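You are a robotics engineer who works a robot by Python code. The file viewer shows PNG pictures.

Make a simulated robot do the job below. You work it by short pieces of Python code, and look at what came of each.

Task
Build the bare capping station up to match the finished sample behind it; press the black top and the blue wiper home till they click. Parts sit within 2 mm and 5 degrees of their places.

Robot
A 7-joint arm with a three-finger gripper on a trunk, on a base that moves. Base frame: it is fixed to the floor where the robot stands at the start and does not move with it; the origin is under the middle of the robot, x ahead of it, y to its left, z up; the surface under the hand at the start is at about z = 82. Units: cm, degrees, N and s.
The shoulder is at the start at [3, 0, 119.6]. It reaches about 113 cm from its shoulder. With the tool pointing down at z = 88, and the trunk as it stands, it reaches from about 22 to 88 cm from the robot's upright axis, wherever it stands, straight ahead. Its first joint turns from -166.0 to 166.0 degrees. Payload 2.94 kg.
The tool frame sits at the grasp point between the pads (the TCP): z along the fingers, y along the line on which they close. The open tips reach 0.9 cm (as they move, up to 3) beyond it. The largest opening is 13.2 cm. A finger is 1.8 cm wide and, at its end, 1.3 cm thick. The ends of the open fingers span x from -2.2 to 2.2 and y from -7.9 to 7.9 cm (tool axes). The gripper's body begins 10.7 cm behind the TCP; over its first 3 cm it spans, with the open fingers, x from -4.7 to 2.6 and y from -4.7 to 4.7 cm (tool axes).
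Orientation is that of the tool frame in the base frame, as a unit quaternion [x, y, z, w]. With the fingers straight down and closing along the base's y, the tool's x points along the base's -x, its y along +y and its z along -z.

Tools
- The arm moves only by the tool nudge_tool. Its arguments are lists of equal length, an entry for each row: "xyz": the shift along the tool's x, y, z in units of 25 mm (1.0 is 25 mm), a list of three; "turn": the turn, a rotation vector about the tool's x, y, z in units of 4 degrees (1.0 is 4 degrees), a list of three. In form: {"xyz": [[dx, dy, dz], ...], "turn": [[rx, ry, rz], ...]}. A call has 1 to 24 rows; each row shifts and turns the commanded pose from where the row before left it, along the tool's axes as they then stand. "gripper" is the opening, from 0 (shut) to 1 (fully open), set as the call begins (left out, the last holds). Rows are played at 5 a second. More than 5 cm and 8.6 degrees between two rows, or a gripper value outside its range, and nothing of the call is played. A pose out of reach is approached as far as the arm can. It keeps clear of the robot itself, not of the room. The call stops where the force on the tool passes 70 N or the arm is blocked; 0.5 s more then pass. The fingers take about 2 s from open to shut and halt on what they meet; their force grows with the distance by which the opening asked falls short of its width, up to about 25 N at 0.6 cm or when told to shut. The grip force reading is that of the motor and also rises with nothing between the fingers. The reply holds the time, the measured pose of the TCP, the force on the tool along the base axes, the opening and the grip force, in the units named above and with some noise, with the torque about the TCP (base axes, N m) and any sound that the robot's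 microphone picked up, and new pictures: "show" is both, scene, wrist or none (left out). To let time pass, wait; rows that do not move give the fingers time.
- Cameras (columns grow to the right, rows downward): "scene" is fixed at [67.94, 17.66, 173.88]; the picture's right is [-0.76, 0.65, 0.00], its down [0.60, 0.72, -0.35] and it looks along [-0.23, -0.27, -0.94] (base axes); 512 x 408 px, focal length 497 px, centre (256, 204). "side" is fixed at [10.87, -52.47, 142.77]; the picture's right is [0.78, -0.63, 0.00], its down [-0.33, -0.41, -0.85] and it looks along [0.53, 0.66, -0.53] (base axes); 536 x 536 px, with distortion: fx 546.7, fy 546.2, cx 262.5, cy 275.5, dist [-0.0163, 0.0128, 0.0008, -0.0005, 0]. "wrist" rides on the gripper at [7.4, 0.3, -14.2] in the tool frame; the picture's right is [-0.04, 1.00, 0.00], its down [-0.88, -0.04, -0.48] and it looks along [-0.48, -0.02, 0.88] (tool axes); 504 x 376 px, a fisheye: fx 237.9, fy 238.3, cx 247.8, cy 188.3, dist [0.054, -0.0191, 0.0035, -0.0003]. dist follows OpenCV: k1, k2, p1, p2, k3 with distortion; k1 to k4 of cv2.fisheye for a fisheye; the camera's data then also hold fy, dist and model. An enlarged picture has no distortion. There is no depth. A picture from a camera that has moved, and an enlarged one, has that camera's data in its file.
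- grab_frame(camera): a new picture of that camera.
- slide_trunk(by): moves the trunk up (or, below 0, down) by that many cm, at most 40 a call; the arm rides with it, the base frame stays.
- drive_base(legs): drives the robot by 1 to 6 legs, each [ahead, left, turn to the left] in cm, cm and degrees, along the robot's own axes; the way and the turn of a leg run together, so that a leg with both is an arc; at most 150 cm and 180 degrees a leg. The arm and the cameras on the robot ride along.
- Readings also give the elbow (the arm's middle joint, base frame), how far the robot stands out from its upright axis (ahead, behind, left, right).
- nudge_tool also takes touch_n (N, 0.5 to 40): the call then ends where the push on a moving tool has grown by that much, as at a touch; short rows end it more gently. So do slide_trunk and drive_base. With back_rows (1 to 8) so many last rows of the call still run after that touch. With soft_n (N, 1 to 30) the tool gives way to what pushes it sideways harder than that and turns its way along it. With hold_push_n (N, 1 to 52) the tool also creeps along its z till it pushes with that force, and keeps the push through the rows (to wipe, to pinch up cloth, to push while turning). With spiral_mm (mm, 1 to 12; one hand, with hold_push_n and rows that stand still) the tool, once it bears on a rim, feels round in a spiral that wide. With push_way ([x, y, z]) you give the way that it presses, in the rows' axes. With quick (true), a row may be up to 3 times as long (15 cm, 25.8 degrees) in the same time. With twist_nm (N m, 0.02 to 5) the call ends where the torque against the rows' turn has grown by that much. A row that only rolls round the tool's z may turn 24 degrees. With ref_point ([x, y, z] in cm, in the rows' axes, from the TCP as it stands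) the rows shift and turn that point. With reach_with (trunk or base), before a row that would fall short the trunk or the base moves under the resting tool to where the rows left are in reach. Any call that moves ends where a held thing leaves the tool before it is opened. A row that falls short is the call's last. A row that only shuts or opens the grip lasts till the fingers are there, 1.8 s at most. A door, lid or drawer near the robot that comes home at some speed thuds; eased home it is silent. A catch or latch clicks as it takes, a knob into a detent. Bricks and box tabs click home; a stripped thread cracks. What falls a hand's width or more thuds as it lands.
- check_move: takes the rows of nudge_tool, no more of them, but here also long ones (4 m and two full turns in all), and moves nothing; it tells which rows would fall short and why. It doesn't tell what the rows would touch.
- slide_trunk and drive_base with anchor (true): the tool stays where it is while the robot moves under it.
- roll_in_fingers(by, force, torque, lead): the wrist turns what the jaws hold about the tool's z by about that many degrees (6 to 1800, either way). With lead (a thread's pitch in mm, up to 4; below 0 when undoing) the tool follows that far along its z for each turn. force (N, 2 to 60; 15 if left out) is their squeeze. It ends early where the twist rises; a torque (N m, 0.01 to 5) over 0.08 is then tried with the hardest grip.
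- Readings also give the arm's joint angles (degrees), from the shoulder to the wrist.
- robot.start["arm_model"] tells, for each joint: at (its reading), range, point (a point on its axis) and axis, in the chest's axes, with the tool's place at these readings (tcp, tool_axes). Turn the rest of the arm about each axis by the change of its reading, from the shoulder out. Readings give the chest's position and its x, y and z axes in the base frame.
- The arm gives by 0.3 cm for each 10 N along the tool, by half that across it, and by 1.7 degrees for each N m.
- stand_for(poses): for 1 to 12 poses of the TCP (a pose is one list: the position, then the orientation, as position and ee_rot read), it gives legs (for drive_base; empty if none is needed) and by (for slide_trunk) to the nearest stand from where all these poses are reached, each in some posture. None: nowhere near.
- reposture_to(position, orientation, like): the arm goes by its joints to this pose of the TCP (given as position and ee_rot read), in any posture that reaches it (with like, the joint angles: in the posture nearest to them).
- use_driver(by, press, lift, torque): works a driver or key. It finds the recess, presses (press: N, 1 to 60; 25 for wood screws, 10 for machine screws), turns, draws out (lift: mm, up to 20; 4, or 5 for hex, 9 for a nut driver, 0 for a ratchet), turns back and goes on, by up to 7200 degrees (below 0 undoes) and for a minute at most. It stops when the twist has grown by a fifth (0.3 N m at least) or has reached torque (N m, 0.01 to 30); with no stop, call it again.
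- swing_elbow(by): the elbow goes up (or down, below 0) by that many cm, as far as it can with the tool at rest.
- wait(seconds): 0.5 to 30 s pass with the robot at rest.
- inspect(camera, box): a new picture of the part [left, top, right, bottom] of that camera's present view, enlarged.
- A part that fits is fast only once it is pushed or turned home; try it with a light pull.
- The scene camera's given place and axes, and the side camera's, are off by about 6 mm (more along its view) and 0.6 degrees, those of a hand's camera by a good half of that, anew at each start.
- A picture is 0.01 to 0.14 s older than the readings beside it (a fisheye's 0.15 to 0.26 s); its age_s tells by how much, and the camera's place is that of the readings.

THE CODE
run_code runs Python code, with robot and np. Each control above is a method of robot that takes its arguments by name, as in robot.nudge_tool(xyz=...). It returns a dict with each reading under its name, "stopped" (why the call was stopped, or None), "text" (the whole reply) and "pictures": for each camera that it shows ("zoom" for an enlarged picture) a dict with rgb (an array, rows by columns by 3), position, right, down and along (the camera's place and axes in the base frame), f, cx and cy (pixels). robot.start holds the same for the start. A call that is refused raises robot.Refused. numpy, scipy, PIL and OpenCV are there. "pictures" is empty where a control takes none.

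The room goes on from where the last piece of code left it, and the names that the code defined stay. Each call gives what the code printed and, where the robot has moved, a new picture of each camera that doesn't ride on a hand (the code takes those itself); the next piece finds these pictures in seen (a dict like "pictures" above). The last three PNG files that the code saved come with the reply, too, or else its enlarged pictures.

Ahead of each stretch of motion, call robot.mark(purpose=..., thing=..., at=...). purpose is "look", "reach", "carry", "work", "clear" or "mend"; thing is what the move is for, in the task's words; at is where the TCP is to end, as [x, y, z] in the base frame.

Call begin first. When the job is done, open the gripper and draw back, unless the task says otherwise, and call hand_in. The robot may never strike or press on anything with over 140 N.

Request:
begin()

```text
The code runs in /workdir/runs/start0.
clock: 0.0
position: [43.33, -22.16, 115.75]
ee_rot: [0.0, 1.0, 0.0, -0.001]
ft_force: [0.4, 0.0, -0.6]
moment: [-0.01, 0.0, -0.03]
finger_gap: 13.21
gripper_force: 0.0
joint angles: [28.9, -3.6, 20.5, 106.5, 0.1, 56.5, -29.0]
elbow: [10.88, -4.44, 162.08]
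trunk travel left (down, up): [-26.0, 28.0]
robot x, y, heading: [0.2, 0.1, 0.2]
stands out: [49.8, 27.0, 27.3, 31.1]
chest position: [0.34, 0.02, 119.44]
chest axes: [[1.0, 0.0, -0.003], [0.0, 1.0, 0.0004], [0.003, -0.0004, 1.0]]
at 0 s; pictures: scene, side
```

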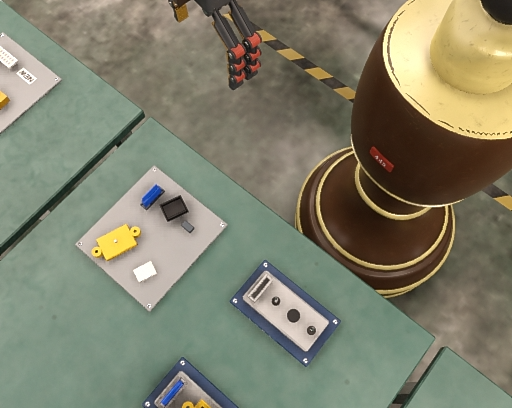

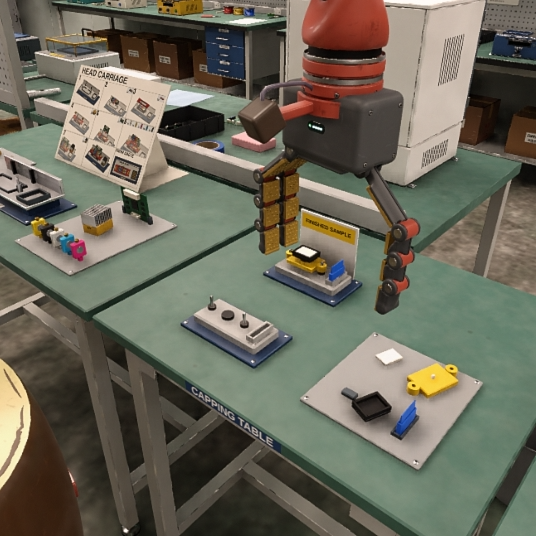

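```python
from PIL import Image
print(robot.start.keys())
for k,v in robot.start['pictures'].items():
    print(k,{a:b for a,b in v.items() if a!='rgb'})
print(robot.start['arm_model'])
def sv(p,name):
    Image.fromarray(np.asarray(p['rgb']).astype(np.uint8)).save(name)
Z={}
def zoom(cam,box,name):
    r=robot.inspect(camera=cam,box=box)
    p=r['pictures']['zoom']
    Z[name]=p
    sv(p,name+'.png')
    print(name,p['rgb'].shape,{a:b for a,b in p.items() if a!='rgb'})
    return p
zoom('side',[255,205,375,315],'s_sample')
zoom('side',[175,275,300,385],'s_bare')
zoom('side',[330,335,470,450],'s_tray')
```

```text
dict_keys(['stopped', 'text', 'clock', 'position', 'ee_rot', 'ft_force', 'moment', 'finger_gap', 'gripper_force', 'joint angles', 'elbow', 'trunk travel left (down, up)', 'robot x, y, heading', 'stands out', 'chest position', 'chest axes', 'pictures', 'arm_model'])
scene {'position': array([ 67.94,  17.66, 173.88]), 'right': array([-0.7636,  0.6457,  0.    ]), 'down': array([ 0.605 ,  0.7156, -0.3491]), 'along': array([-0.2254, -0.2666, -0.9371]), 'f': 497.1, 'cx': 256.0, 'cy': 204.0, 'age_s': 0.095}
wrist {'position': array([ 36.22, -21.93, 130.18]), 'right': array([0.0434, 0.9991, 0.0011]), 'down': array([ 0.879 , -0.0387,  0.4753]), 'along': array([ 0.4749, -0.0197, -0.8799]), 'f': 237.9, 'cx': 247.8, 'cy': 188.3, 'fy': 238.3, 'dist': array([ 0.054 , -0.0191,  0.0035, -0.0003]), 'model': 'fisheye', 'age_s': 0.221}
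side {'position': array([ 10.87, -52.47, 142.77]), 'right': array([ 0.776 , -0.6308,  0.    ]), 'down': array([-0.3348, -0.4119, -0.8475]), 'along': array([ 0.5345,  0.6576, -0.5308]), 'f': 546.7, 'cx': 262.5, 'cy': 275.5, 'fy': 546.2, 'dist': array([-0.0163,  0.0128,  0.0008, -0.0005,  0.    ]), 'model': 'radial', 'age_s': 0.102}
{'at': [28.94, -3.61, 20.5, 106.52, 0.06, 56.49, -28.98], 'range': [[-164.0, 164.0], [-84.0, 118.0], [-26.0, 95.0], [2.0, 147.0], [-164.0, 164.0], [-115.0, 115.0], [-172.0, 172.0]], 'point': [[2.7, 0.04, -17.68], [2.64, 0.05, 0.12], [1.34, 0.74, 22.43], [10.45, -4.32, 42.64], [22.11, -10.76, 38.88], [42.66, -22.11, 23.49], [42.7, -22.11, 16.49]], 'axis': [[0.003, -0.0004, -1.0], [0.4839, 0.8751, 0.0011], [0.4839, 0.8751, 0.0011], [0.4839, 0.8751, 0.0011], [0.7322, -0.4042, -0.5482], [0.4844, 0.8748, 0.002], [0.0049, -0.0004, -1.0]], 'slides': [False, False, False, False, False, False, False], 'tcp': [42.8, -22.12, -3.31], 'tool_axes': [[-1.0, 0.0, -0.0049], [0.0, 1.0, -0.0004], [0.0049, -0.0004, -1.0]]}
s_sample (536, 536, 3) {'position': array([ 10.87, -52.47, 142.77]), 'right': array([ 0.776 , -0.6308,  0.    ]), 'down': array([-0.3348, -0.4119, -0.8475]), 'along': array([ 0.5345,  0.6576, -0.5308]), 'f': 2439.1, 'cx': 33.3, 'cy': 337.3, 'age_s': 0.102}
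s_bare (536, 536, 3) {'position': array([ 10.87, -52.47, 142.77]), 'right': array([ 0.776 , -0.6308,  0.    ]), 'down': array([-0.3348, -0.4119, -0.8475]), 'along': array([ 0.5345,  0.6576, -0.5308]), 'f': 2343.4, 'cx': 375.2, 'cy': 34.0, 'age_s': 0.102}
s_tray (536, 536, 3) {'position': array([ 10.87, -52.47, 142.77]), 'right': array([ 0.776 , -0.6308,  0.    ]), 'down': array([-0.3348, -0.4119, -0.8475]), 'along': array([ 0.5345,  0.6576, -0.5308]), 'f': 2081.8, 'cx': -257.2, 'cy': -178.8, 'age_s': 0.102}
at 0 s; pictures: s_sample.png, s_bare.png, s_tray.png
```

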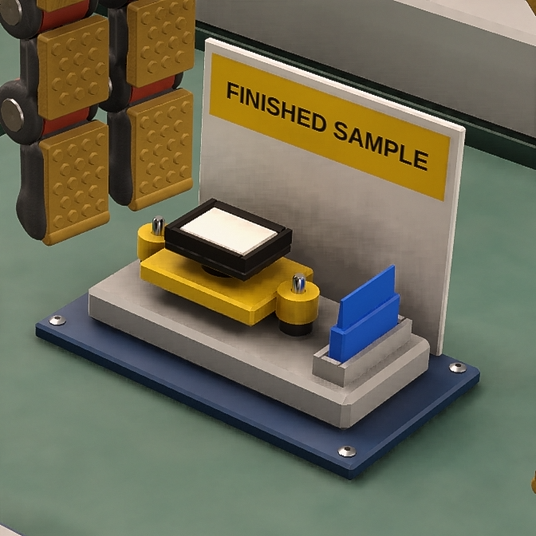

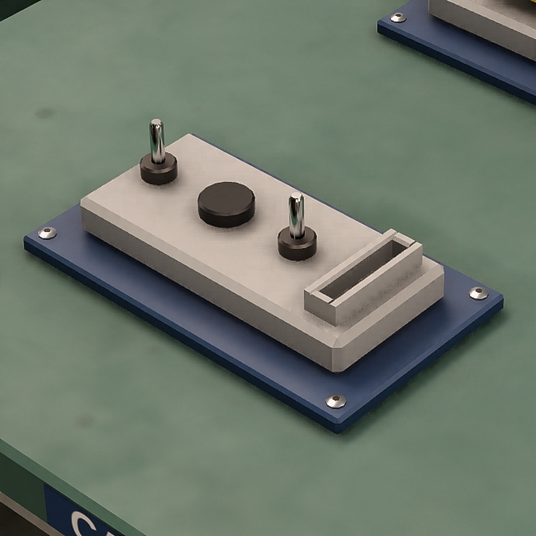

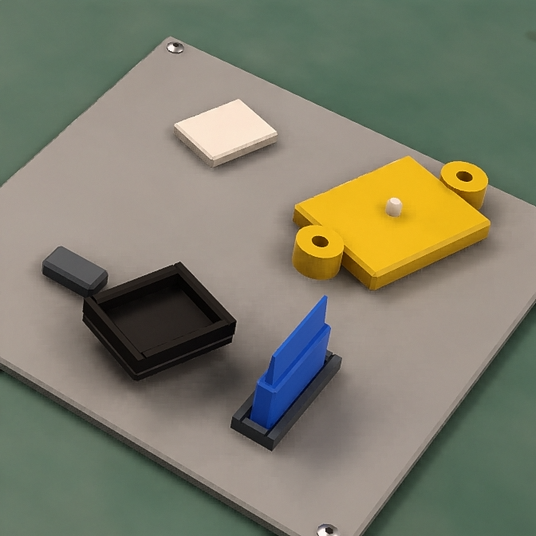

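```python
zoom('scene',[80,170,230,300],'c_tray')
zoom('scene',[225,255,350,370],'c_bare')
zoom('scene',[135,340,245,408],'c_sample')
```

```text
c_tray (408, 512, 3) {'position': array([ 67.94,  17.66, 173.88]), 'right': array([-0.7636,  0.6457,  0.    ]), 'down': array([ 0.605 ,  0.7156, -0.3491]), 'along': array([-0.2254, -0.2666, -0.9371]), 'f': 1560.3, 'cx': 573.0, 'cy': 106.7, 'age_s': 0.095}
c_bare (408, 512, 3) {'position': array([ 67.94,  17.66, 173.88]), 'right': array([-0.7636,  0.6457,  0.    ]), 'down': array([ 0.605 ,  0.7156, -0.3491]), 'along': array([-0.2254, -0.2666, -0.9371]), 'f': 1763.8, 'cx': 144.2, 'cy': -180.9, 'age_s': 0.095}
c_sample (408, 512, 3) {'position': array([ 67.94,  17.66, 173.88]), 'right': array([-0.7636,  0.6457,  0.    ]), 'down': array([ 0.605 ,  0.7156, -0.3491]), 'along': array([-0.2254, -0.2666, -0.9371]), 'f': 2314.0, 'cx': 563.2, 'cy': -541.5, 'age_s': 0.095}
at 0 s; pictures: c_tray.png, c_bare.png, c_sample.png
```

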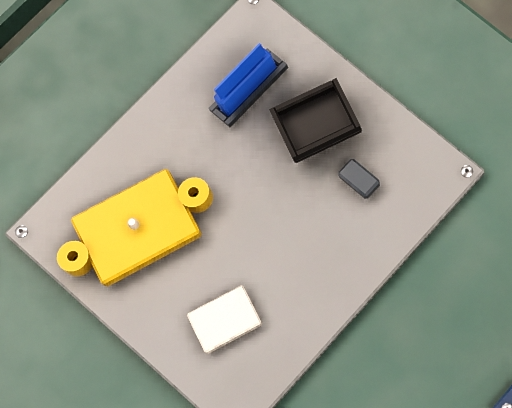

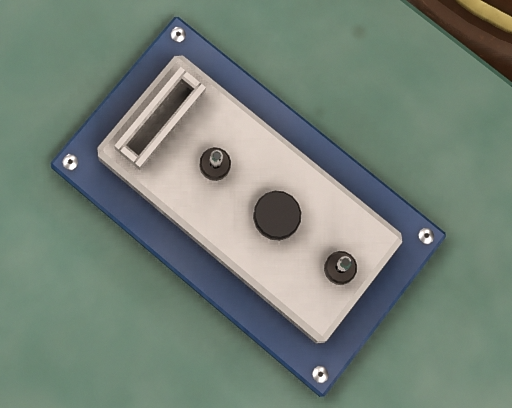

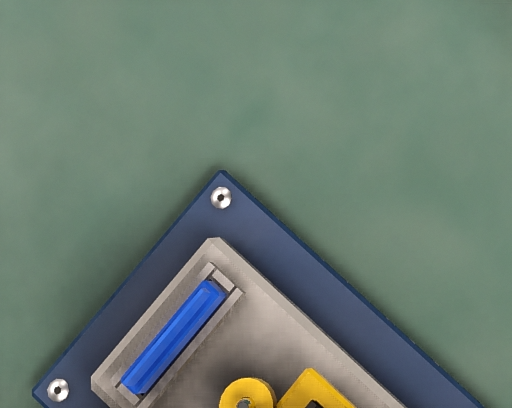

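```python
zoom('side',[278,235,338,290],'s_sample2')
zoom('side',[335,378,400,435],'s_black')
r=robot.grab_frame(camera='wrist'); sv(r['pictures']['wrist'],'w0.png'); W0=r['pictures']['wrist']
```

```text
s_sample2 (536, 536, 3) {'position': array([ 10.87, -52.47, 142.77]), 'right': array([ 0.776 , -0.6308,  0.    ]), 'down': array([-0.3348, -0.4119, -0.8475]), 'along': array([ 0.5345,  0.6576, -0.5308]), 'f': 4874.8, 'cx': -138.0, 'cy': 384.0, 'age_s': 0.102}
s_black (536, 536, 3) {'position': array([ 10.87, -52.47, 142.77]), 'right': array([ 0.776 , -0.6308,  0.    ]), 'down': array([-0.3348, -0.4119, -0.8475]), 'along': array([ 0.5345,  0.6576, -0.5308]), 'f': 4489.8, 'cx': -596.2, 'cy': -810.2, 'age_s': 0.102}
at 0 s; pictures: s_sample2.png, s_black.png, w0.png
```

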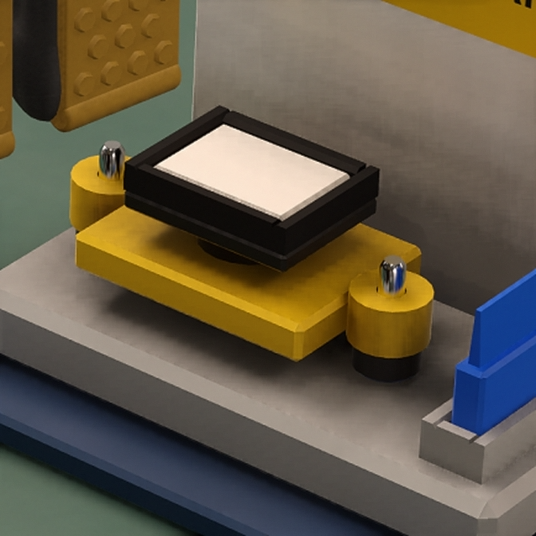

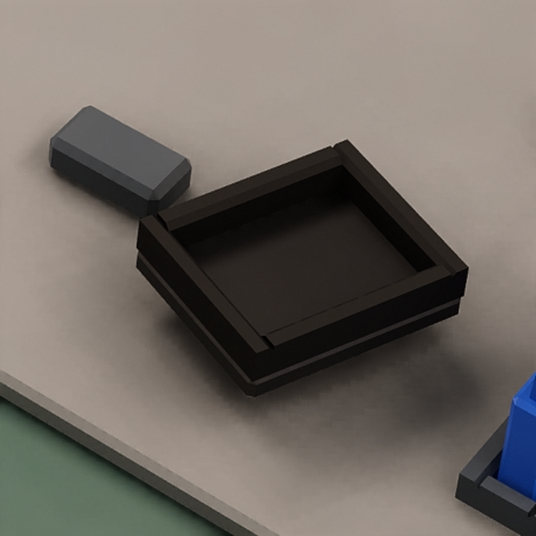

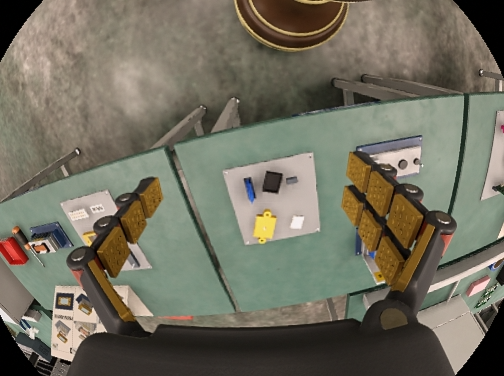

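```python
zoom('wrist',[220,150,325,245],'w_tray')
zoom('wrist',[345,215,415,295],'w_sample')
zoom('wrist',[350,125,430,190],'w_bare')
```

```text
w_tray (504, 504, 3) {'position': array([ 36.22, -21.93, 130.18]), 'right': array([0.0434, 0.9991, 0.0011]), 'down': array([ 0.879 , -0.0387,  0.4753]), 'along': array([ 0.4749, -0.0197, -0.8799]), 'f': 1097.1, 'cx': 130.7, 'cy': 206.5, 'age_s': 0.221}
w_sample (504, 504, 3) {'position': array([ 36.22, -21.93, 130.18]), 'right': array([0.0434, 0.9991, 0.0011]), 'down': array([ 0.879 , -0.0387,  0.4753]), 'along': array([ 0.4749, -0.0197, -0.8799]), 'f': 1103.4, 'cx': -475.2, 'cy': -125.2, 'age_s': 0.221}
w_bare (504, 504, 3) {'position': array([ 36.22, -21.93, 130.18]), 'right': array([0.0434, 0.9991, 0.0011]), 'down': array([ 0.879 , -0.0387,  0.4753]), 'along': array([ 0.4749, -0.0197, -0.8799]), 'f': 1010.4, 'cx': -458.5, 'cy': 414.3, 'age_s': 0.221}
at 0 s; pictures: w_tray.png, w_sample.png, w_bare.png
```

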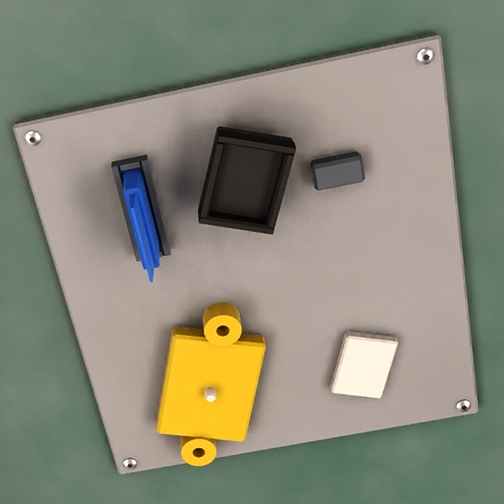

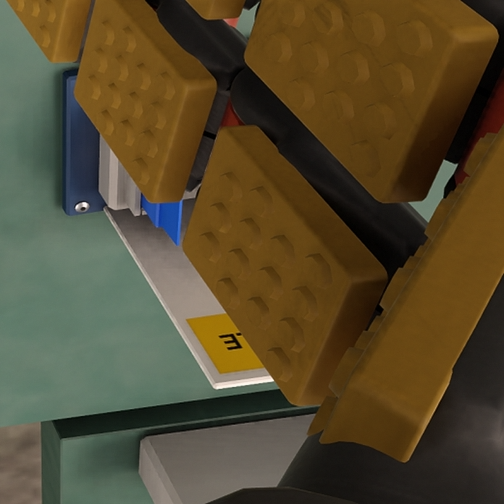

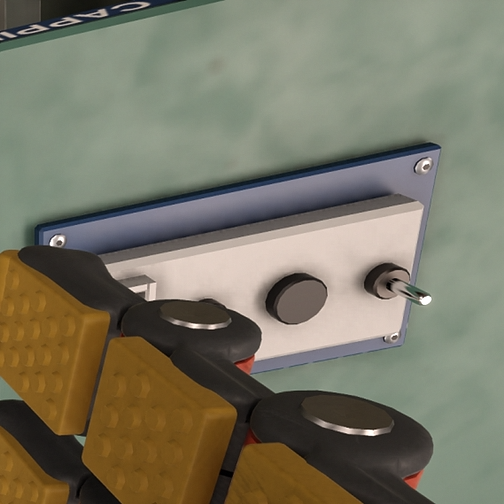

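```python
import cv2
from scipy.spatial.transform import Rotation as Rot
from scipy.optimize import least_squares
np.set_printoptions(precision=3,suppress=True,linewidth=150)
def camR(p): return np.array([p['right'],p['down'],p['along']],float).T
def ray(p,uv):
    d=camR(p)@np.array([(uv[0]-p['cx'])/p['f'],(uv[1]-p['cy'])/p['f'],1.]); return np.array(p['position'],float),d/np.linalg.norm(d)
def tri(rays):
    A=np.zeros((3,3));b=np.zeros(3)
    for o,d in rays:
        M=np.eye(3)-np.outer(d,d);A+=M;b+=M@o
    x=np.linalg.solve(A,b)
    return x,[np.linalg.norm(np.cross(x-o,d)) for o,d in rays]
obs0={
 't_nl':[('s_tray',None),('c_tray',(467,171)),('w_tray',(425,56))],
 't_nr':[('s_tray',(328,530)),('c_tray',(253,0)),('w_tray',(33,138))],
 't_fr':[('c_tray',(21,231)),('w_tray',(129,464))],
 't_fl':[('s_tray',(175,46)),('w_tray',(463,406))],
 'y_n':[('s_tray',(319,241)),('c_tray',(193,192)),('w_tray',(222,330))],
 'y_f':[('s_tray',(464,177)),('c_tray',(72,256)),('w_tray',(198,452))],
 'y_peg':[('s_tray',(394,201)),('c_tray',(132,222)),('w_tray',(210,396))],
 'b_nl':[('s_bare',(47,232)),('c_bare',(426,236)),('w_bare',(424,166))],
 'b_nr':[('s_bare',(336,400)),('c_bare',(178,34)),('w_bare',(58,242))],
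 'b_fr':[('s_bare',(479,292)),('c_bare',(69,162))],
 'b_fl':[('c_bare',(320,374)),('w_bare',(393,337))],
 'pinL':[('s_bare',(157,122)),('c_bare',(345,263)),('w_bare',(426,299))],
 'pinR':[('s_bare',(296,196)),('c_bare',(216,157))],
 's_nr':[('s_sample',(347,450)),('c_sample',(221,197))],
 's_fr':[('s_sample',(457,366)),('c_sample',(57,390))],
}
P0={}
for k,o in obs0.items():
    x,e=tri([ray(Z[n],uv) for n,uv in o if uv]); P0[k]=x; print(k,x,np.array(e))
```

```text
t_nl [54.047 -9.221 83.576] [0.298 0.298]
t_nr [ 57.401 -27.351  82.979] [0.309 0.584 0.382]
t_fr [ 76.754 -23.446  84.132] [0.366 0.366]
t_fl [75.951 -4.957 81.44 ] [0.072 0.072]
y_n [ 67.757 -18.72   84.296] [0.374 0.517 0.437]
y_f [ 75.528 -20.1    84.347] [0.435 0.525 0.499]
y_peg [ 71.605 -19.398  84.689] [0.395 0.524 0.424]
b_nl [50.02  18.102 83.486] [0.408 0.207 0.316]
b_nr [52.9    2.089 83.364] [0.377 0.354 0.291]
b_fr [61.388  3.473 83.217] [0.31 0.31]
b_fl [58.479 19.579 84.193] [0.075 0.075]
pinL [54.736 16.487 87.954] [0.459 0.229 0.348]
pinR [56.079  8.614 87.591] [0.281 0.281]
s_nr [75.152  5.879 83.292] [0.335 0.335]
s_fr [83.726  7.384 83.323] [0.301 0.301]
at 0 s; pictures: none, as the robot has not moved
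```

```python
from PIL import ImageDraw
CAM={k:dict(robot.start['pictures'][k]) for k in ['scene','side','wrist']}
def proj_raw(p,X):
    X=np.atleast_2d(X); q=(X-np.array(p['position']))@camR(p)
    x=q[:,0]/q[:,2]; y=q[:,1]/q[:,2]
    m=p.get('model')
    if m=='fisheye':
        r=np.hypot(q[:,0],q[:,1]); th=np.arctan2(r,q[:,2]); k=p['dist']
        td=th*(1+k[0]*th**2+k[1]*th**4+k[2]*th**6+k[3]*th**8); x=q[:,0]/np.maximum(r,1e-9)*td; y=q[:,1]/np.maximum(r,1e-9)*td
    elif m=='radial':
        k=p['dist']; r2=x*x+y*y; s=1+k[0]*r2+k[1]*r2*r2
        x,y=x*s+2*k[2]*x*y+k[3]*(r2+2*x*x), y*s+k[2]*(r2+2*y*y)+2*k[3]*x*y
    return np.c_[p['cx']+p['f']*x,p['cy']+p.get('fy',p['f'])*y]
def zoom_at(cam,X,half,name,camp=None):
    c=camp or CAM[cam]
    u,v=proj_raw(c,X)[0]
    H,W=c['rgb'].shape[:2]
    box=[int(max(0,round(u-half))),int(max(0,round(v-half))),int(min(W,round(u+half))),int(min(H,round(v+half)))]
    p=robot.inspect(camera=cam,box=box)['pictures']['zoom']; p=dict(p); p['cam']=cam; Z[name]=p; return p
for n in Z:
    Z[n]=dict(Z[n]); Z[n]['cam']={'s':'side','c':'scene','w':'wrist'}[n[0]]
def crop(p,uv,half,size):
    s=size/(2*half)
    M=np.array([[s,0,size/2-s*uv[0]],[0,s,size/2-s*uv[1]]])
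    return cv2.warpAffine(np.asarray(p['rgb']).astype(np.uint8),M,(size,size),flags=cv2.INTER_CUBIC)
def montage(tiles,cols,name):
    h,w=tiles[0][1].shape[:2]; rows=(len(tiles)+cols-1)//cols
    im=Image.new('RGB',(cols*w,rows*h)); d=ImageDraw.Draw(im)
    for i,(t,a) in enumerate(tiles):
        x,y=(i%cols)*w,(i//cols)*h; im.paste(Image.fromarray(a),(x,y)); d.text((x+2,y+2),t,fill=(255,0,0))
    im.save(name)
P0['t_fr'][2]=83; P0['t_fl']=np.array([74.4,-5.6,83.]); P0['t_nl'][2]=83; P0['b_fl'][2]=83.3
P0['s_nl']=P0['s_nr']+P0['b_nl']-P0['b_nr']
feat={}
vis={'scene':['t_nl','t_nr','t_fr','t_fl','y_n','y_f','b_nl','b_nr','b_fr','b_fl','s_nr','s_fr'],
     'side':['t_nl','t_nr','t_fr','t_fl','y_n','y_f','b_nl','b_nr','b_fr','s_nr','s_fr','s_nl'],
     'wrist':['t_nl','t_nr','t_fr','t_fl','y_n','y_f','b_nl','b_nr','b_fl','s_fr']}
for cam in vis:
    tiles=[]
    for k in vis[cam]:
        p=zoom_at(cam,P0[k],34 if cam=='scene' else 42,f'{cam}_{k}')
        uv=proj_raw(p,P0[k])[0]; feat[(cam,k)]=uv
        tiles.append((k,crop(p,uv,60,240)))
    montage(tiles,4,f'm_{cam}.png')
```

```text
at 0 s; pictures: m_scene.png, m_side.png, m_wrist.png
```

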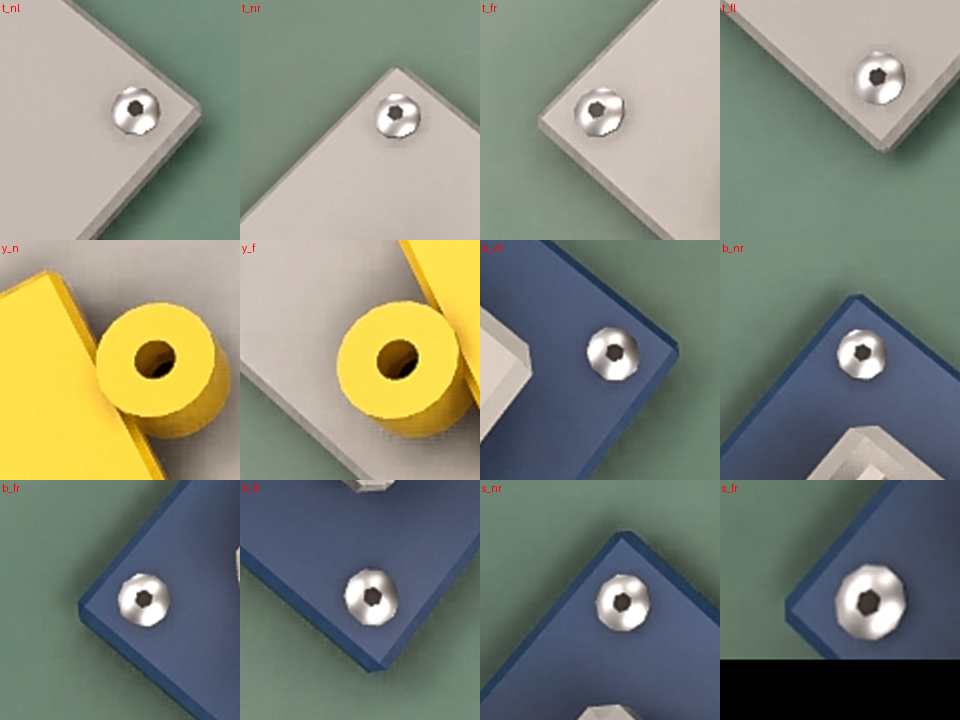

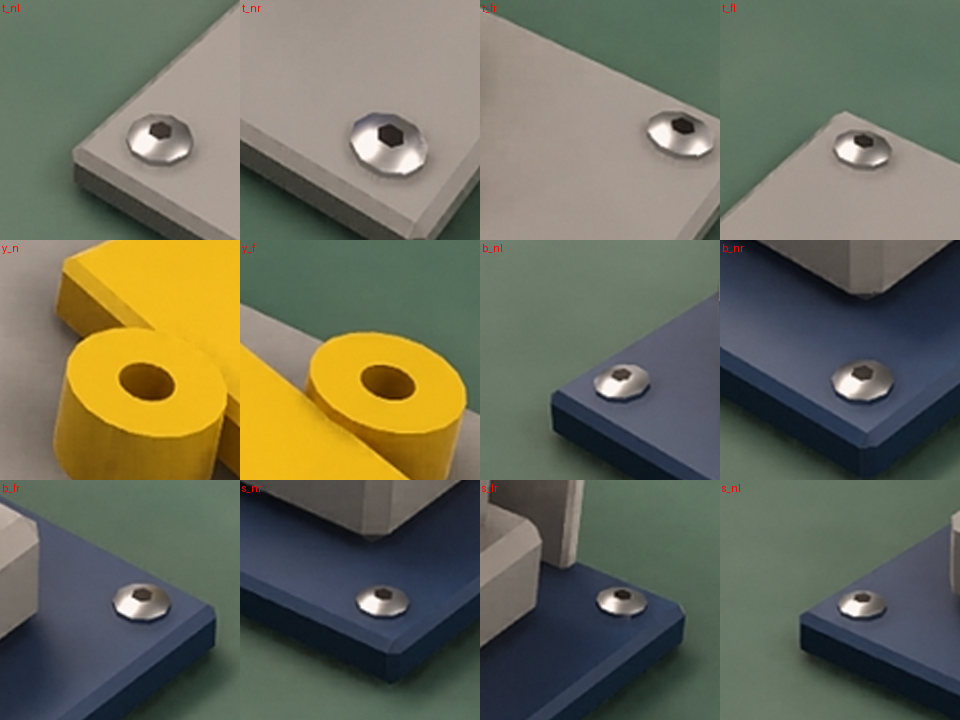

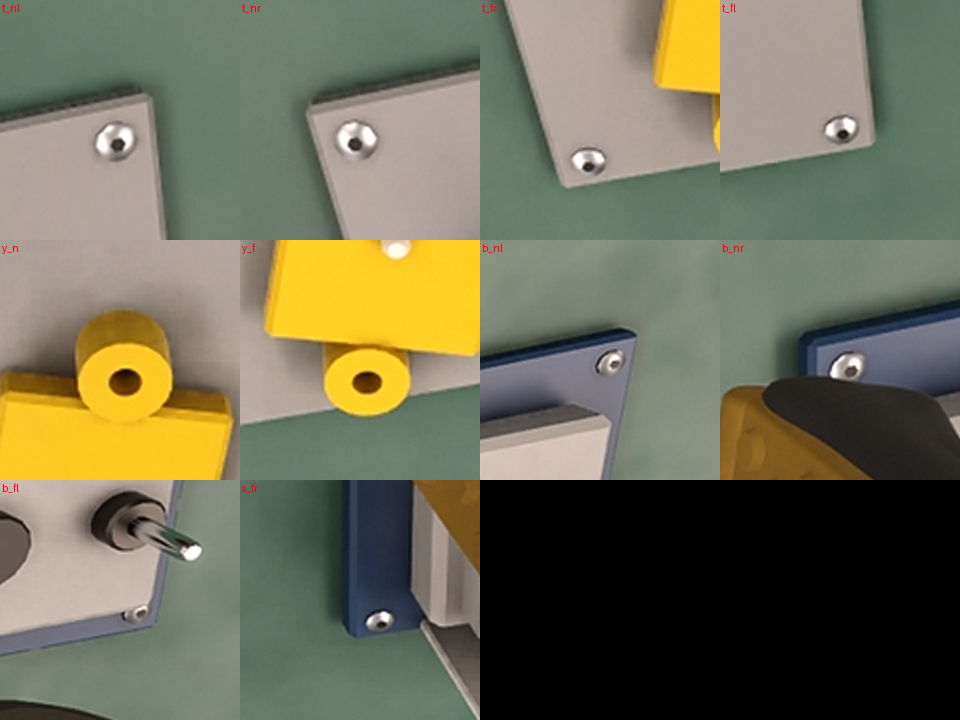

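```python
from scipy import ndimage as ndi
clicks={'scene':[(135,108),(395,113),(597,109),(877,77),(155,359),(397,359),(614,353),(862,353),(144,598),(372,596),(622,602),(868,602)],
'side':[(160,130),(390,135),(683,126),(864,141),(147,381),(388,382),(621,374),(862,373),(142,595),(383,594),(623,595),(861,598)],
'wrist':[(117,144),(355,144),(589,165),(844,133),(125,381),(367,382),(613,365),(851,371),(140,614),(382,623)]}
def blob(p,uv,R,up=4,chan=None):
    a=crop(p,uv,R,2*R*up).astype(float); g=a.mean(2) if chan is None else a[...,chan]
    c=R*up; lo=np.median(g[c-up:c+up+1,c-up:c+up+1])
    yy,xx=np.mgrid[:2*c,:2*c]; rr=np.hypot(xx-c,yy-c)
    m0,_=ndi.label(g<lo+28); m=m0==m0[c,c]
    ring=ndi.binary_dilation(m,iterations=2*up+2)&~ndi.binary_dilation(m,iterations=up+2)
    hi=np.percentile(g[ring],25)
    m0,_=ndi.label(g<(lo+hi)/2); m=ndi.binary_fill_holes(m0==m0[c,c])
    cy,cx=ndi.center_of_mass(m)
    return np.array(uv)+(np.array([cx,cy])-c)/up,m.sum()/up**2
def yhole(p,uv,R=22,up=4,thr=None):
    a=crop(p,uv,R,2*R*up).astype(float); g=a[...,0]; c=R*up
    hi=np.percentile(g,75)
    m0,_=ndi.label(g<hi*0.83); m=ndi.binary_fill_holes(m0==m0[c,c])
    cy,cx=ndi.center_of_mass(m)
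    return np.array(uv)+(np.array([cx,cy])-c)/up,m.sum()/up**2
OBS=[]
for cam in vis:
    tiles=[]
    for i,k in enumerate(vis[cam]):
        p=Z[f'{cam}_{k}']; c=np.array(clicks[cam][i])-[(i%4)*240,(i//4)*240]
        uv=feat[(cam,k)]+(c-120)/2
        uv2,ar=(yhole(p,uv) if k[0]=='y' else blob(p,uv,14))
        print(cam,k,uv2-uv,ar)
        if np.linalg.norm(uv2-uv)>1.0: uv2=uv
        OBS.append((f'{cam}_{k}',k,uv2))
```

```text
scene t_nl [0.06  0.108] 47.375
scene t_nr [ 0.037 -0.278] 40.625
scene t_fr [-0.412  0.274] 47.9375
scene t_fl [ 0.116 -0.154] 56.5625
scene y_n [-0.173  0.154] 326.625
scene y_f [0.138 0.199] 342.125
scene b_nl [ 0.139 -0.452] 58.0625
scene b_nr [ 0.053 -0.291] 51.125
scene b_fr [-0.295  0.298] 56.125
scene b_fl [0.012 0.057] 64.375
scene s_nr [-0.133  0.042] 63.875
scene s_fr [0.068 0.256] 114.375
side t_nl [0.397 0.049] 72.625
side t_nr [0.38  0.086] 105.4375
side t_fr [-0.076 -0.225] 68.625
side t_fl [-0.077 -0.214] 48.125
side y_n [-0.257  0.288] 429.1875
side y_f [-0.25   0.111] 380.8125
side b_nl [-0.13   0.023] 41.4375
side b_nr [ 0.365 -0.351] 54.0
side b_fr [ 0.23  -0.326] 47.4375
side s_nr [ 0.195 -0.205] 33.8125
side s_fr [-0.262 -0.353] 28.8125
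side s_nl [ 0.714 -0.266] 25.0625
wrist t_nl [0.088 0.46 ] 35.375
wrist t_nr [ 0.126 -0.007] 36.6875
wrist t_fr [-0.241  0.838] 21.9375
wrist t_fl [-0.746  0.695] 17.375
wrist y_n [-0.07   0.447] 189.6875
wrist y_f [-0.15   0.057] 142.875
wrist b_nl [ 0.747 -0.531] 10.5
wrist b_nr [-0.279  0.231] 23.125
wrist b_fl [ 0.304 -0.329] 9.3125
wrist s_fr [-0.388  0.737] 9.375
at 0 s; pictures: none, as the robot has not moved
```

```python
CORR={'scene':np.zeros(6),'side':np.zeros(6),'wrist':np.zeros(6)}; SHOT={}
for n in Z:
    if Z[n]['cam']=='wrist': Z[n]['shot']='w0'
def pose_of(p,corr=None,shot=None):
    corr=corr or CORR; shot=SHOT if shot is None else shot
    R=camR(p); U,_,Vt=np.linalg.svd(R); R=U@Vt
    c=corr[p['cam']]; o=np.array(p['position'],float)+R@c[:3]; R=R@Rot.from_rotvec(np.radians(c[3:])).as_matrix()
    s=shot.get(p.get('shot'))
    if s is not None:
        o=o+s[:3]; R=Rot.from_rotvec(np.radians(s[3:])).as_matrix()@R
    return o,R
def proj(p,X,corr=None,shot=None):
    if isinstance(p,str): p=Z[p]
    o,R=pose_of(p,corr,shot); q=(np.atleast_2d(X)-o)@R
    return np.c_[p['cx']+p['f']*q[:,0]/q[:,2]-.5,p['cy']+p['f']*q[:,1]/q[:,2]-.5]
def ray(p,uv):
    if isinstance(p,str): p=Z[p]
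    o,R=pose_of(p); d=R@np.array([(uv[0]+.5-p['cx'])/p['f'],(uv[1]+.5-p['cy'])/p['f'],1.]); return o,d/np.linalg.norm(d)
def onz(p,uv,z):
    o,d=ray(p,uv); return o+d*(z-o[2])/d[2]
def T(*a):
    x,e=tri([ray(a[i],a[i+1]) for i in range(0,len(a),2)]); return x,np.array(e)
PT=dict(P0)
LEVEL=[['t_nl','t_nr','t_fr','t_fl'],['y_n','y_f'],['b_nl','b_nr','b_fr','b_fl','s_nr','s_fr','s_nl']]
def BA(extra=None,verbose=True):
    global CORR,SHOT
    keys=sorted({k for _,k,_ in OBS}); shots=sorted({Z[n]['shot'] for n,_,_ in OBS if 'shot' in Z[n]}); cams=['scene','side','wrist']
    def unpack(x):
        corr={c:x[6*i:6*i+6] for i,c in enumerate(cams)}; j=18
        sh={s:x[j+6*i:j+6*i+6] for i,s in enumerate(shots)}; j+=6*len(shots)
        pts={k:x[j+3*i:j+3*i+3] for i,k in enumerate(keys)}; return corr,sh,pts
    def res(x):
        corr,sh,pts=unpack(x); r=[]
        for n,k,uv in OBS: r+=list((proj(Z[n],pts[k],corr,sh)[0]-uv)/0.5)
        for c in cams:
            s=np.array([.35,.35,.6,.4,.4,.4])*(0.55 if c=='wrist' else 1); r+=list(corr[c]/s)
        for s in shots: r+=list(sh[s]/np.array([.04,.04,.04,.08,.08,.08]))
        for g in LEVEL:
            zs=np.array([pts[k][2] for k in g if k in pts]); r+=list((zs-zs.mean())/0.01)
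        r+=list((pts['b_nl']+pts['b_fr']-pts['b_nr']-pts['b_fl'])/0.01); r+=list((pts['t_nl']+pts['t_fr']-pts['t_nr']-pts['t_fl'])/0.01)
        if extra: r+=list(extra(corr,sh,pts))
        return np.array(r)
    x0=np.concatenate([CORR[c] for c in cams]+[SHOT.get(s,np.zeros(6)) for s in shots]+[PT[k] for k in keys])
    s=least_squares(res,x0,loss='soft_l1',f_scale=2.0); CORR,SHOT,pts=unpack(s.x); PT.update(pts)
    cov=np.linalg.inv(s.jac.T@s.jac); sc,_,sp=unpack(np.sqrt(np.diag(cov)))
    e=s.fun[:2*len(OBS)]*0.5
    if verbose:
        print('rms px',np.sqrt(np.mean(e**2)),'max',np.abs(e).max(),OBS[np.abs(e).argmax()//2][:2])
        for c in cams: print(c,CORR[c],'+-',sc[c])
        for q in shots: print(q,SHOT[q])
        for k in keys: print(k,PT[k],'+-',sp[k])
BA()
for a,b in [('t_nl','t_nr'),('t_nl','t_fl'),('b_nl','b_nr'),('b_nr','b_fr'),('s_nl','s_nr'),('s_nr','s_fr'),('y_f','y_n')]:
    d=PT[a]-PT[b]; print(a,b,np.linalg.norm(d),np.degrees(np.arctan2(d[1],d[0])))
yc=(PT['y_n']+PT['y_f'])/2
for cam,h in [('scene',30),('side',32),('wrist',22)]:
    sv(zoom_at(cam,yc,h,cam+'_Y'),cam+'_Y.png')
Z['wrist_Y']['shot']='w0'
```

```text
rms px 0.12683376451024195 max 0.526686749608416 ('wrist_t_fl', 't_fl')
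scene [-0.181 -0.083 -0.448  0.254 -0.301 -0.267] +- [0.255 0.287 0.461 0.128 0.128 0.169]
side [ 0.152 -0.447  0.145 -0.051 -0.163 -0.159] +- [0.218 0.251 0.375 0.059 0.148 0.098]
wrist [ 0.007 -0.187  0.203 -0.003 -0.304  0.031] +- [0.165 0.187 0.256 0.097 0.135 0.153]
w0 [-0.005  0.001 -0.006 -0.028  0.001 -0.019]
b_fl [58.483 19.053 84.003] +- [0.287 0.334 0.461]
b_fr [61.369  3.145 84.001] +- [0.285 0.247 0.46 ]
b_nl [49.946 17.512 84.004] +- [0.255 0.321 0.461]
b_nr [52.832  1.603 84.002] +- [0.247 0.233 0.46 ]
s_fr [83.686  7.186 84.002] +- [0.422 0.291 0.461]
s_nl [72.27  21.571 84.003] +- [0.362 0.36  0.461]
s_nr [75.141  5.64  84.003] +- [0.365 0.273 0.461]
t_fl [73.879 -6.206 83.797] +- [0.351 0.226 0.461]
t_fr [ 77.108 -24.053  83.798] +- [0.369 0.222 0.461]
t_nl [54.095 -9.785 83.797] +- [0.245 0.194 0.461]
t_nr [ 57.322 -27.63   83.796] +- [0.258 0.202 0.461]
y_f [ 75.485 -20.311  84.777] +- [0.357 0.214 0.453]
y_n [ 67.709 -18.972  84.778] +- [0.31  0.201 0.453]
t_nl t_nr 18.134687456428406 100.25032637051999
t_nl t_fl 20.105223213548424 -169.74732177315747
b_nl b_nr 16.168128359255682 100.2832988485606
b_nr b_fr 8.675071946605724 -169.7638709617934
s_nl s_nr 16.18842279845494 100.21609669021407
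s_nr s_fr 8.683343069654272 -169.73948098659068
y_f y_n 7.8905178083321 -9.770526937395033
at 0 s; pictures: scene_Y.png, side_Y.png, wrist_Y.png
```

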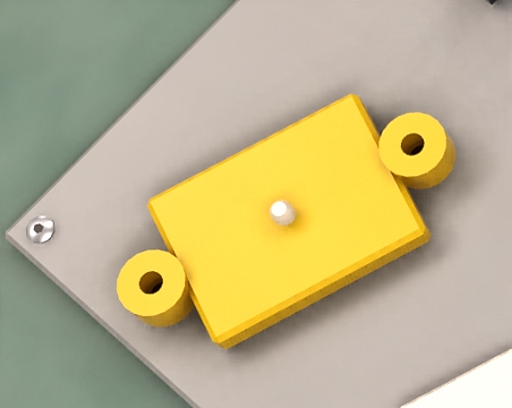

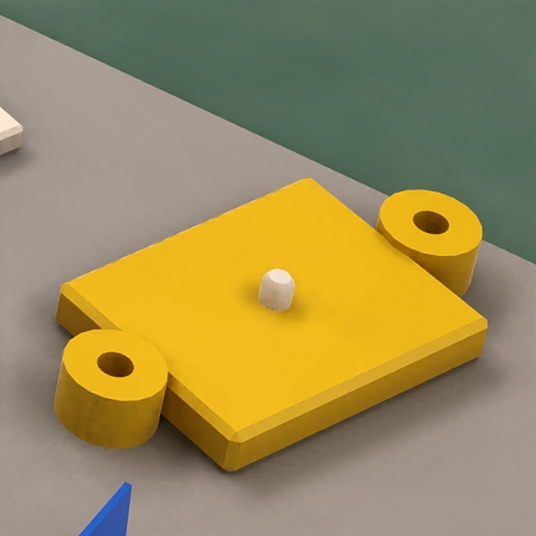

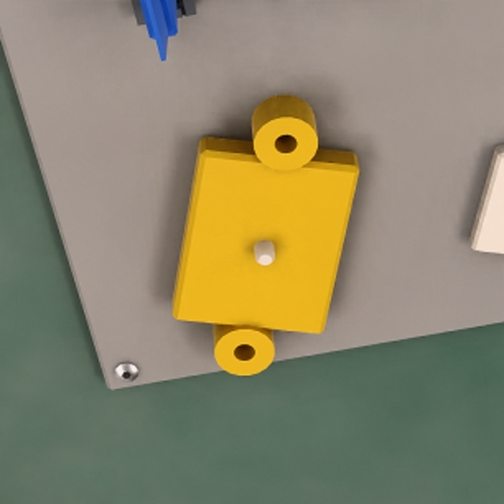

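```python
def scale_prior(corr,sh,pts):
    return [(np.linalg.norm(pts['t_nl']-pts['t_fl'])-20.4)/0.03]
BA(scale_prior)
wc,e=T('s_tray',(295,380),'c_tray',(247,82),'w_tray',(140,215)); print(wc,e)
for cam,h in [('scene',22),('side',26),('wrist',18)]:
    sv(zoom_at(cam,wc+[0,.3,.3],h,cam+'_W'),cam+'_W.png')
Z['wrist_W']['shot']='w0'
```

```text
rms px 0.13049684688350918 max 0.57629740137628 ('wrist_t_fl', 't_fl')
scene [-0.14   0.218 -1.218  0.177 -0.334 -0.256] +- [0.254 0.248 0.27  0.122 0.126 0.168]
side [ 0.148 -0.279 -0.443 -0.063 -0.145 -0.161] +- [0.221 0.228 0.235 0.059 0.147 0.097]
wrist [-0.024 -0.207  0.223 -0.006 -0.323  0.033] +- [0.165 0.189 0.261 0.097 0.135 0.152]
w0 [-0.005 -0.001 -0.006 -0.029  0.    -0.02 ]
b_fl [58.792 19.577 83.322] +- [0.241 0.202 0.272]
b_fr [61.72   3.446 83.321] +- [0.223 0.197 0.271]
b_nl [50.136 18.015 83.323] +- [0.238 0.194 0.271]
b_nr [53.064  1.884 83.321] +- [0.22  0.187 0.271]
s_fr [84.357  7.541 83.321] +- [0.239 0.232 0.272]
s_nl [72.776 22.125 83.322] +- [0.252 0.225 0.272]
s_nr [75.688  5.973 83.322] +- [0.231 0.217 0.272]
t_fl [74.409 -6.039 83.113] +- [0.22  0.213 0.269]
t_fr [ 77.684 -24.138  83.114] +- [0.218 0.219 0.269]
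t_nl [54.344 -9.662 83.112] +- [0.212 0.187 0.269]
t_nr [ 57.617 -27.759  83.111] +- [0.211 0.191 0.269]
y_f [ 76.036 -20.342  84.11 ] +- [0.216 0.216 0.268]
y_n [ 68.149 -18.982  84.111] +- [0.213 0.203 0.268]
[ 61.48  -22.894  83.903] [0.141 0.103 0.04 ]
at 0 s; pictures: scene_W.png, side_W.png, wrist_W.png
```

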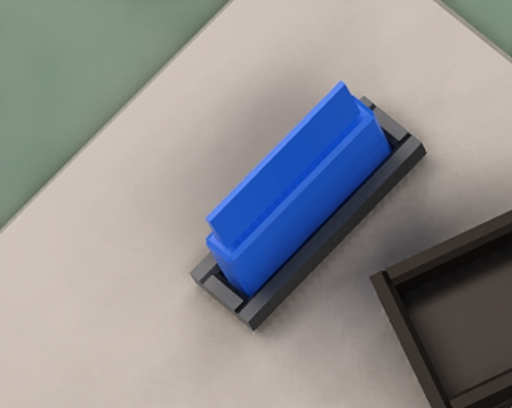

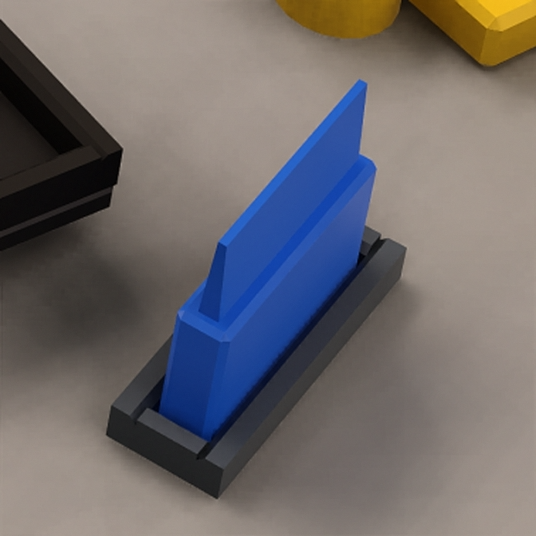

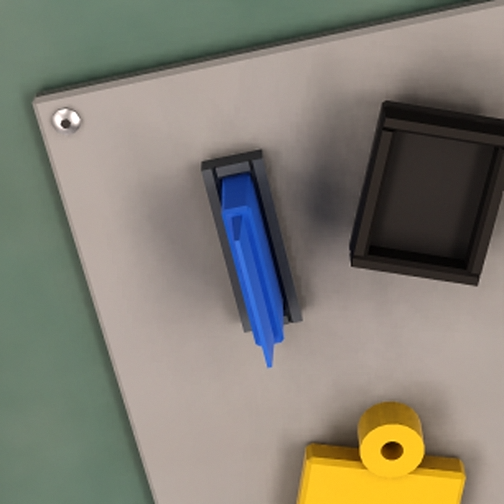

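```python
kc,e=T('s_tray',(160,312),'c_tray',(316,120),'w_tray',(247,185)); print(kc,e)
def svg(p,name,g=0.55):
    a=np.asarray(p['rgb']).astype(float)/255; Image.fromarray((255*a**g).astype(np.uint8)).save(name)
for cam,h in [('scene',20),('side',27),('wrist',16)]:
    svg(zoom_at(cam,kc+[0,.3,0],h,cam+'_K'),cam+'_K.png')
Z['wrist_K']['shot']='w0'
```

```text
[ 59.714 -17.8    84.552] [0.062 0.081 0.019]
at 0 s; pictures: scene_K.png, side_K.png, wrist_K.png
```

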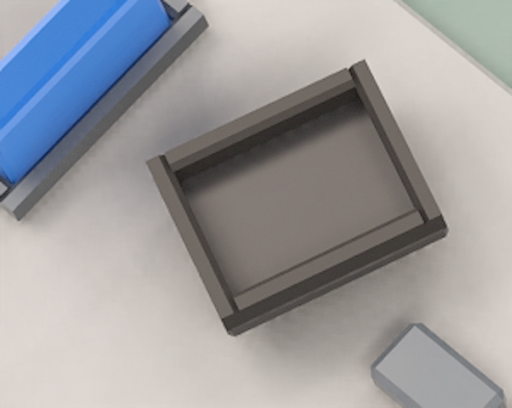

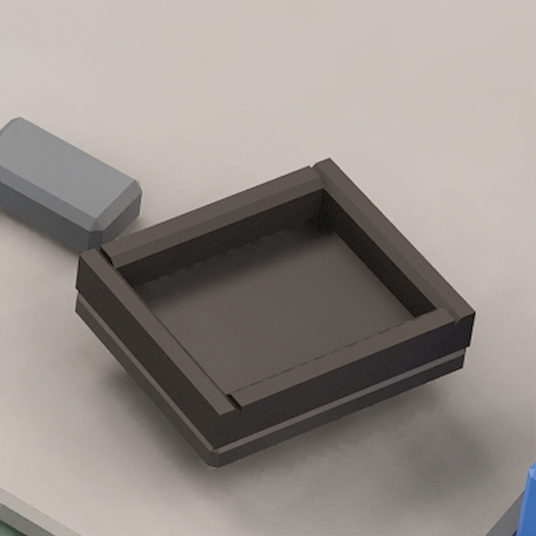

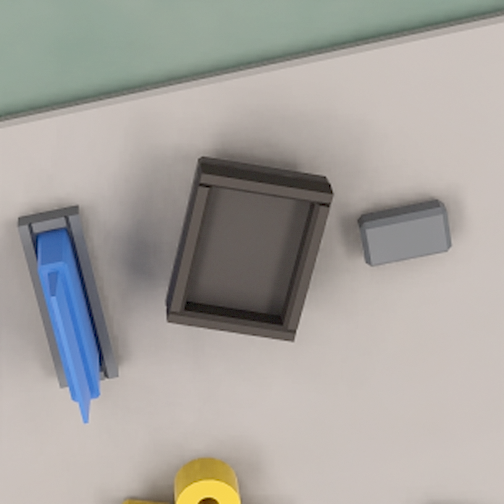

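```python
pc,e=T('s_tray',(226,130),'c_tray',(224,318),'w_tray',(364,367)); print(pc,e)
for cam,h in [('scene',17),('side',20),('wrist',13)]:
    sv(zoom_at(cam,pc+[0,.3,.3],h,cam+'_P'),cam+'_P.png')
Z['wrist_P']['shot']='w0'
```

```text
[ 71.288 -11.598  83.384] [0.037 0.019 0.043]
at 0 s; pictures: scene_P.png, side_P.png, wrist_P.png
```

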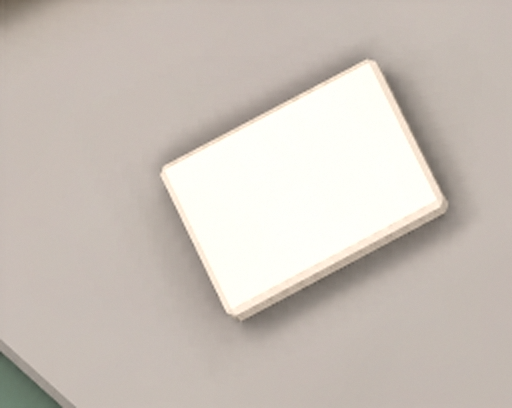

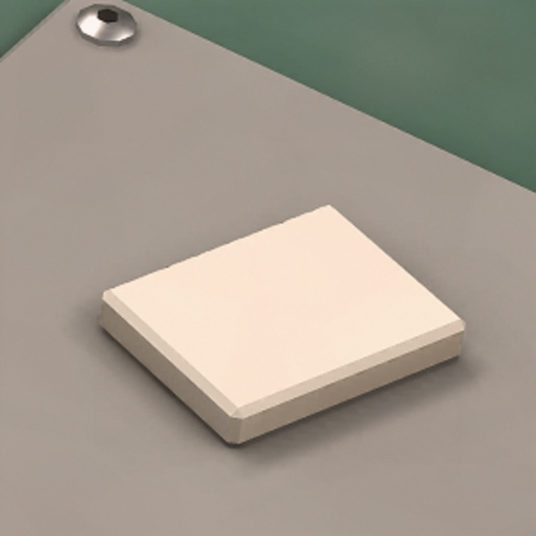

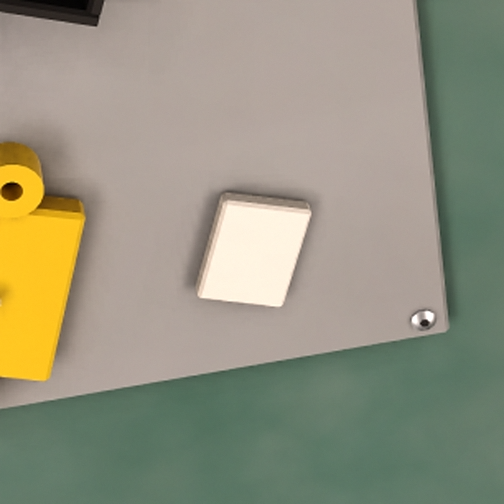

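```python
sc_,e=T('s_bare',(362,268),'c_bare',(160,117)); print(sc_,e)
for cam,h in [('scene',20),('side',22)]:
    sv(zoom_at(cam,sc_+[0,.3,.2],h,cam+'_S'),cam+'_S.png')
off=PT['s_nr']-PT['b_nr']
sv(zoom_at('side',sc_+off+[0,.3,1.0],20,'side_SW'),'side_SW.png')
```

```text
[56.948  5.068 85.806] [0.03 0.03]
at 0 s; pictures: scene_S.png, side_S.png, side_SW.png
```

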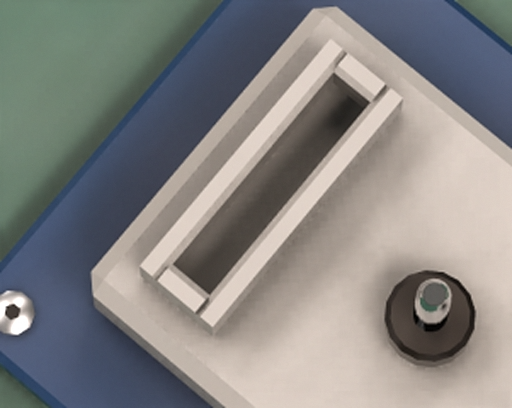

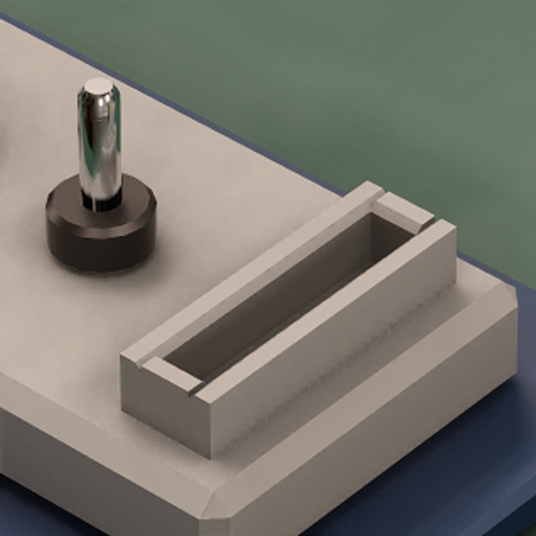

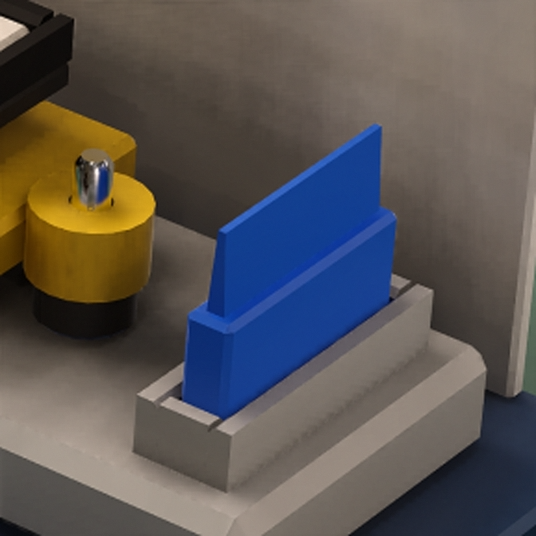

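```python
pm=(P0['pinL']+P0['pinR'])/2
for cam,h in [('scene',27),('side',26)]:
    sv(zoom_at(cam,pm+[0,0,-1.5],h,cam+'_PIN'),cam+'_PIN.png')
sv(zoom_at('scene',sc_+off+[0,.3,1.0],20,'scene_SW'),'scene_SW.png')
```

```text
at 0 s; pictures: scene_PIN.png, side_PIN.png, scene_SW.png
```

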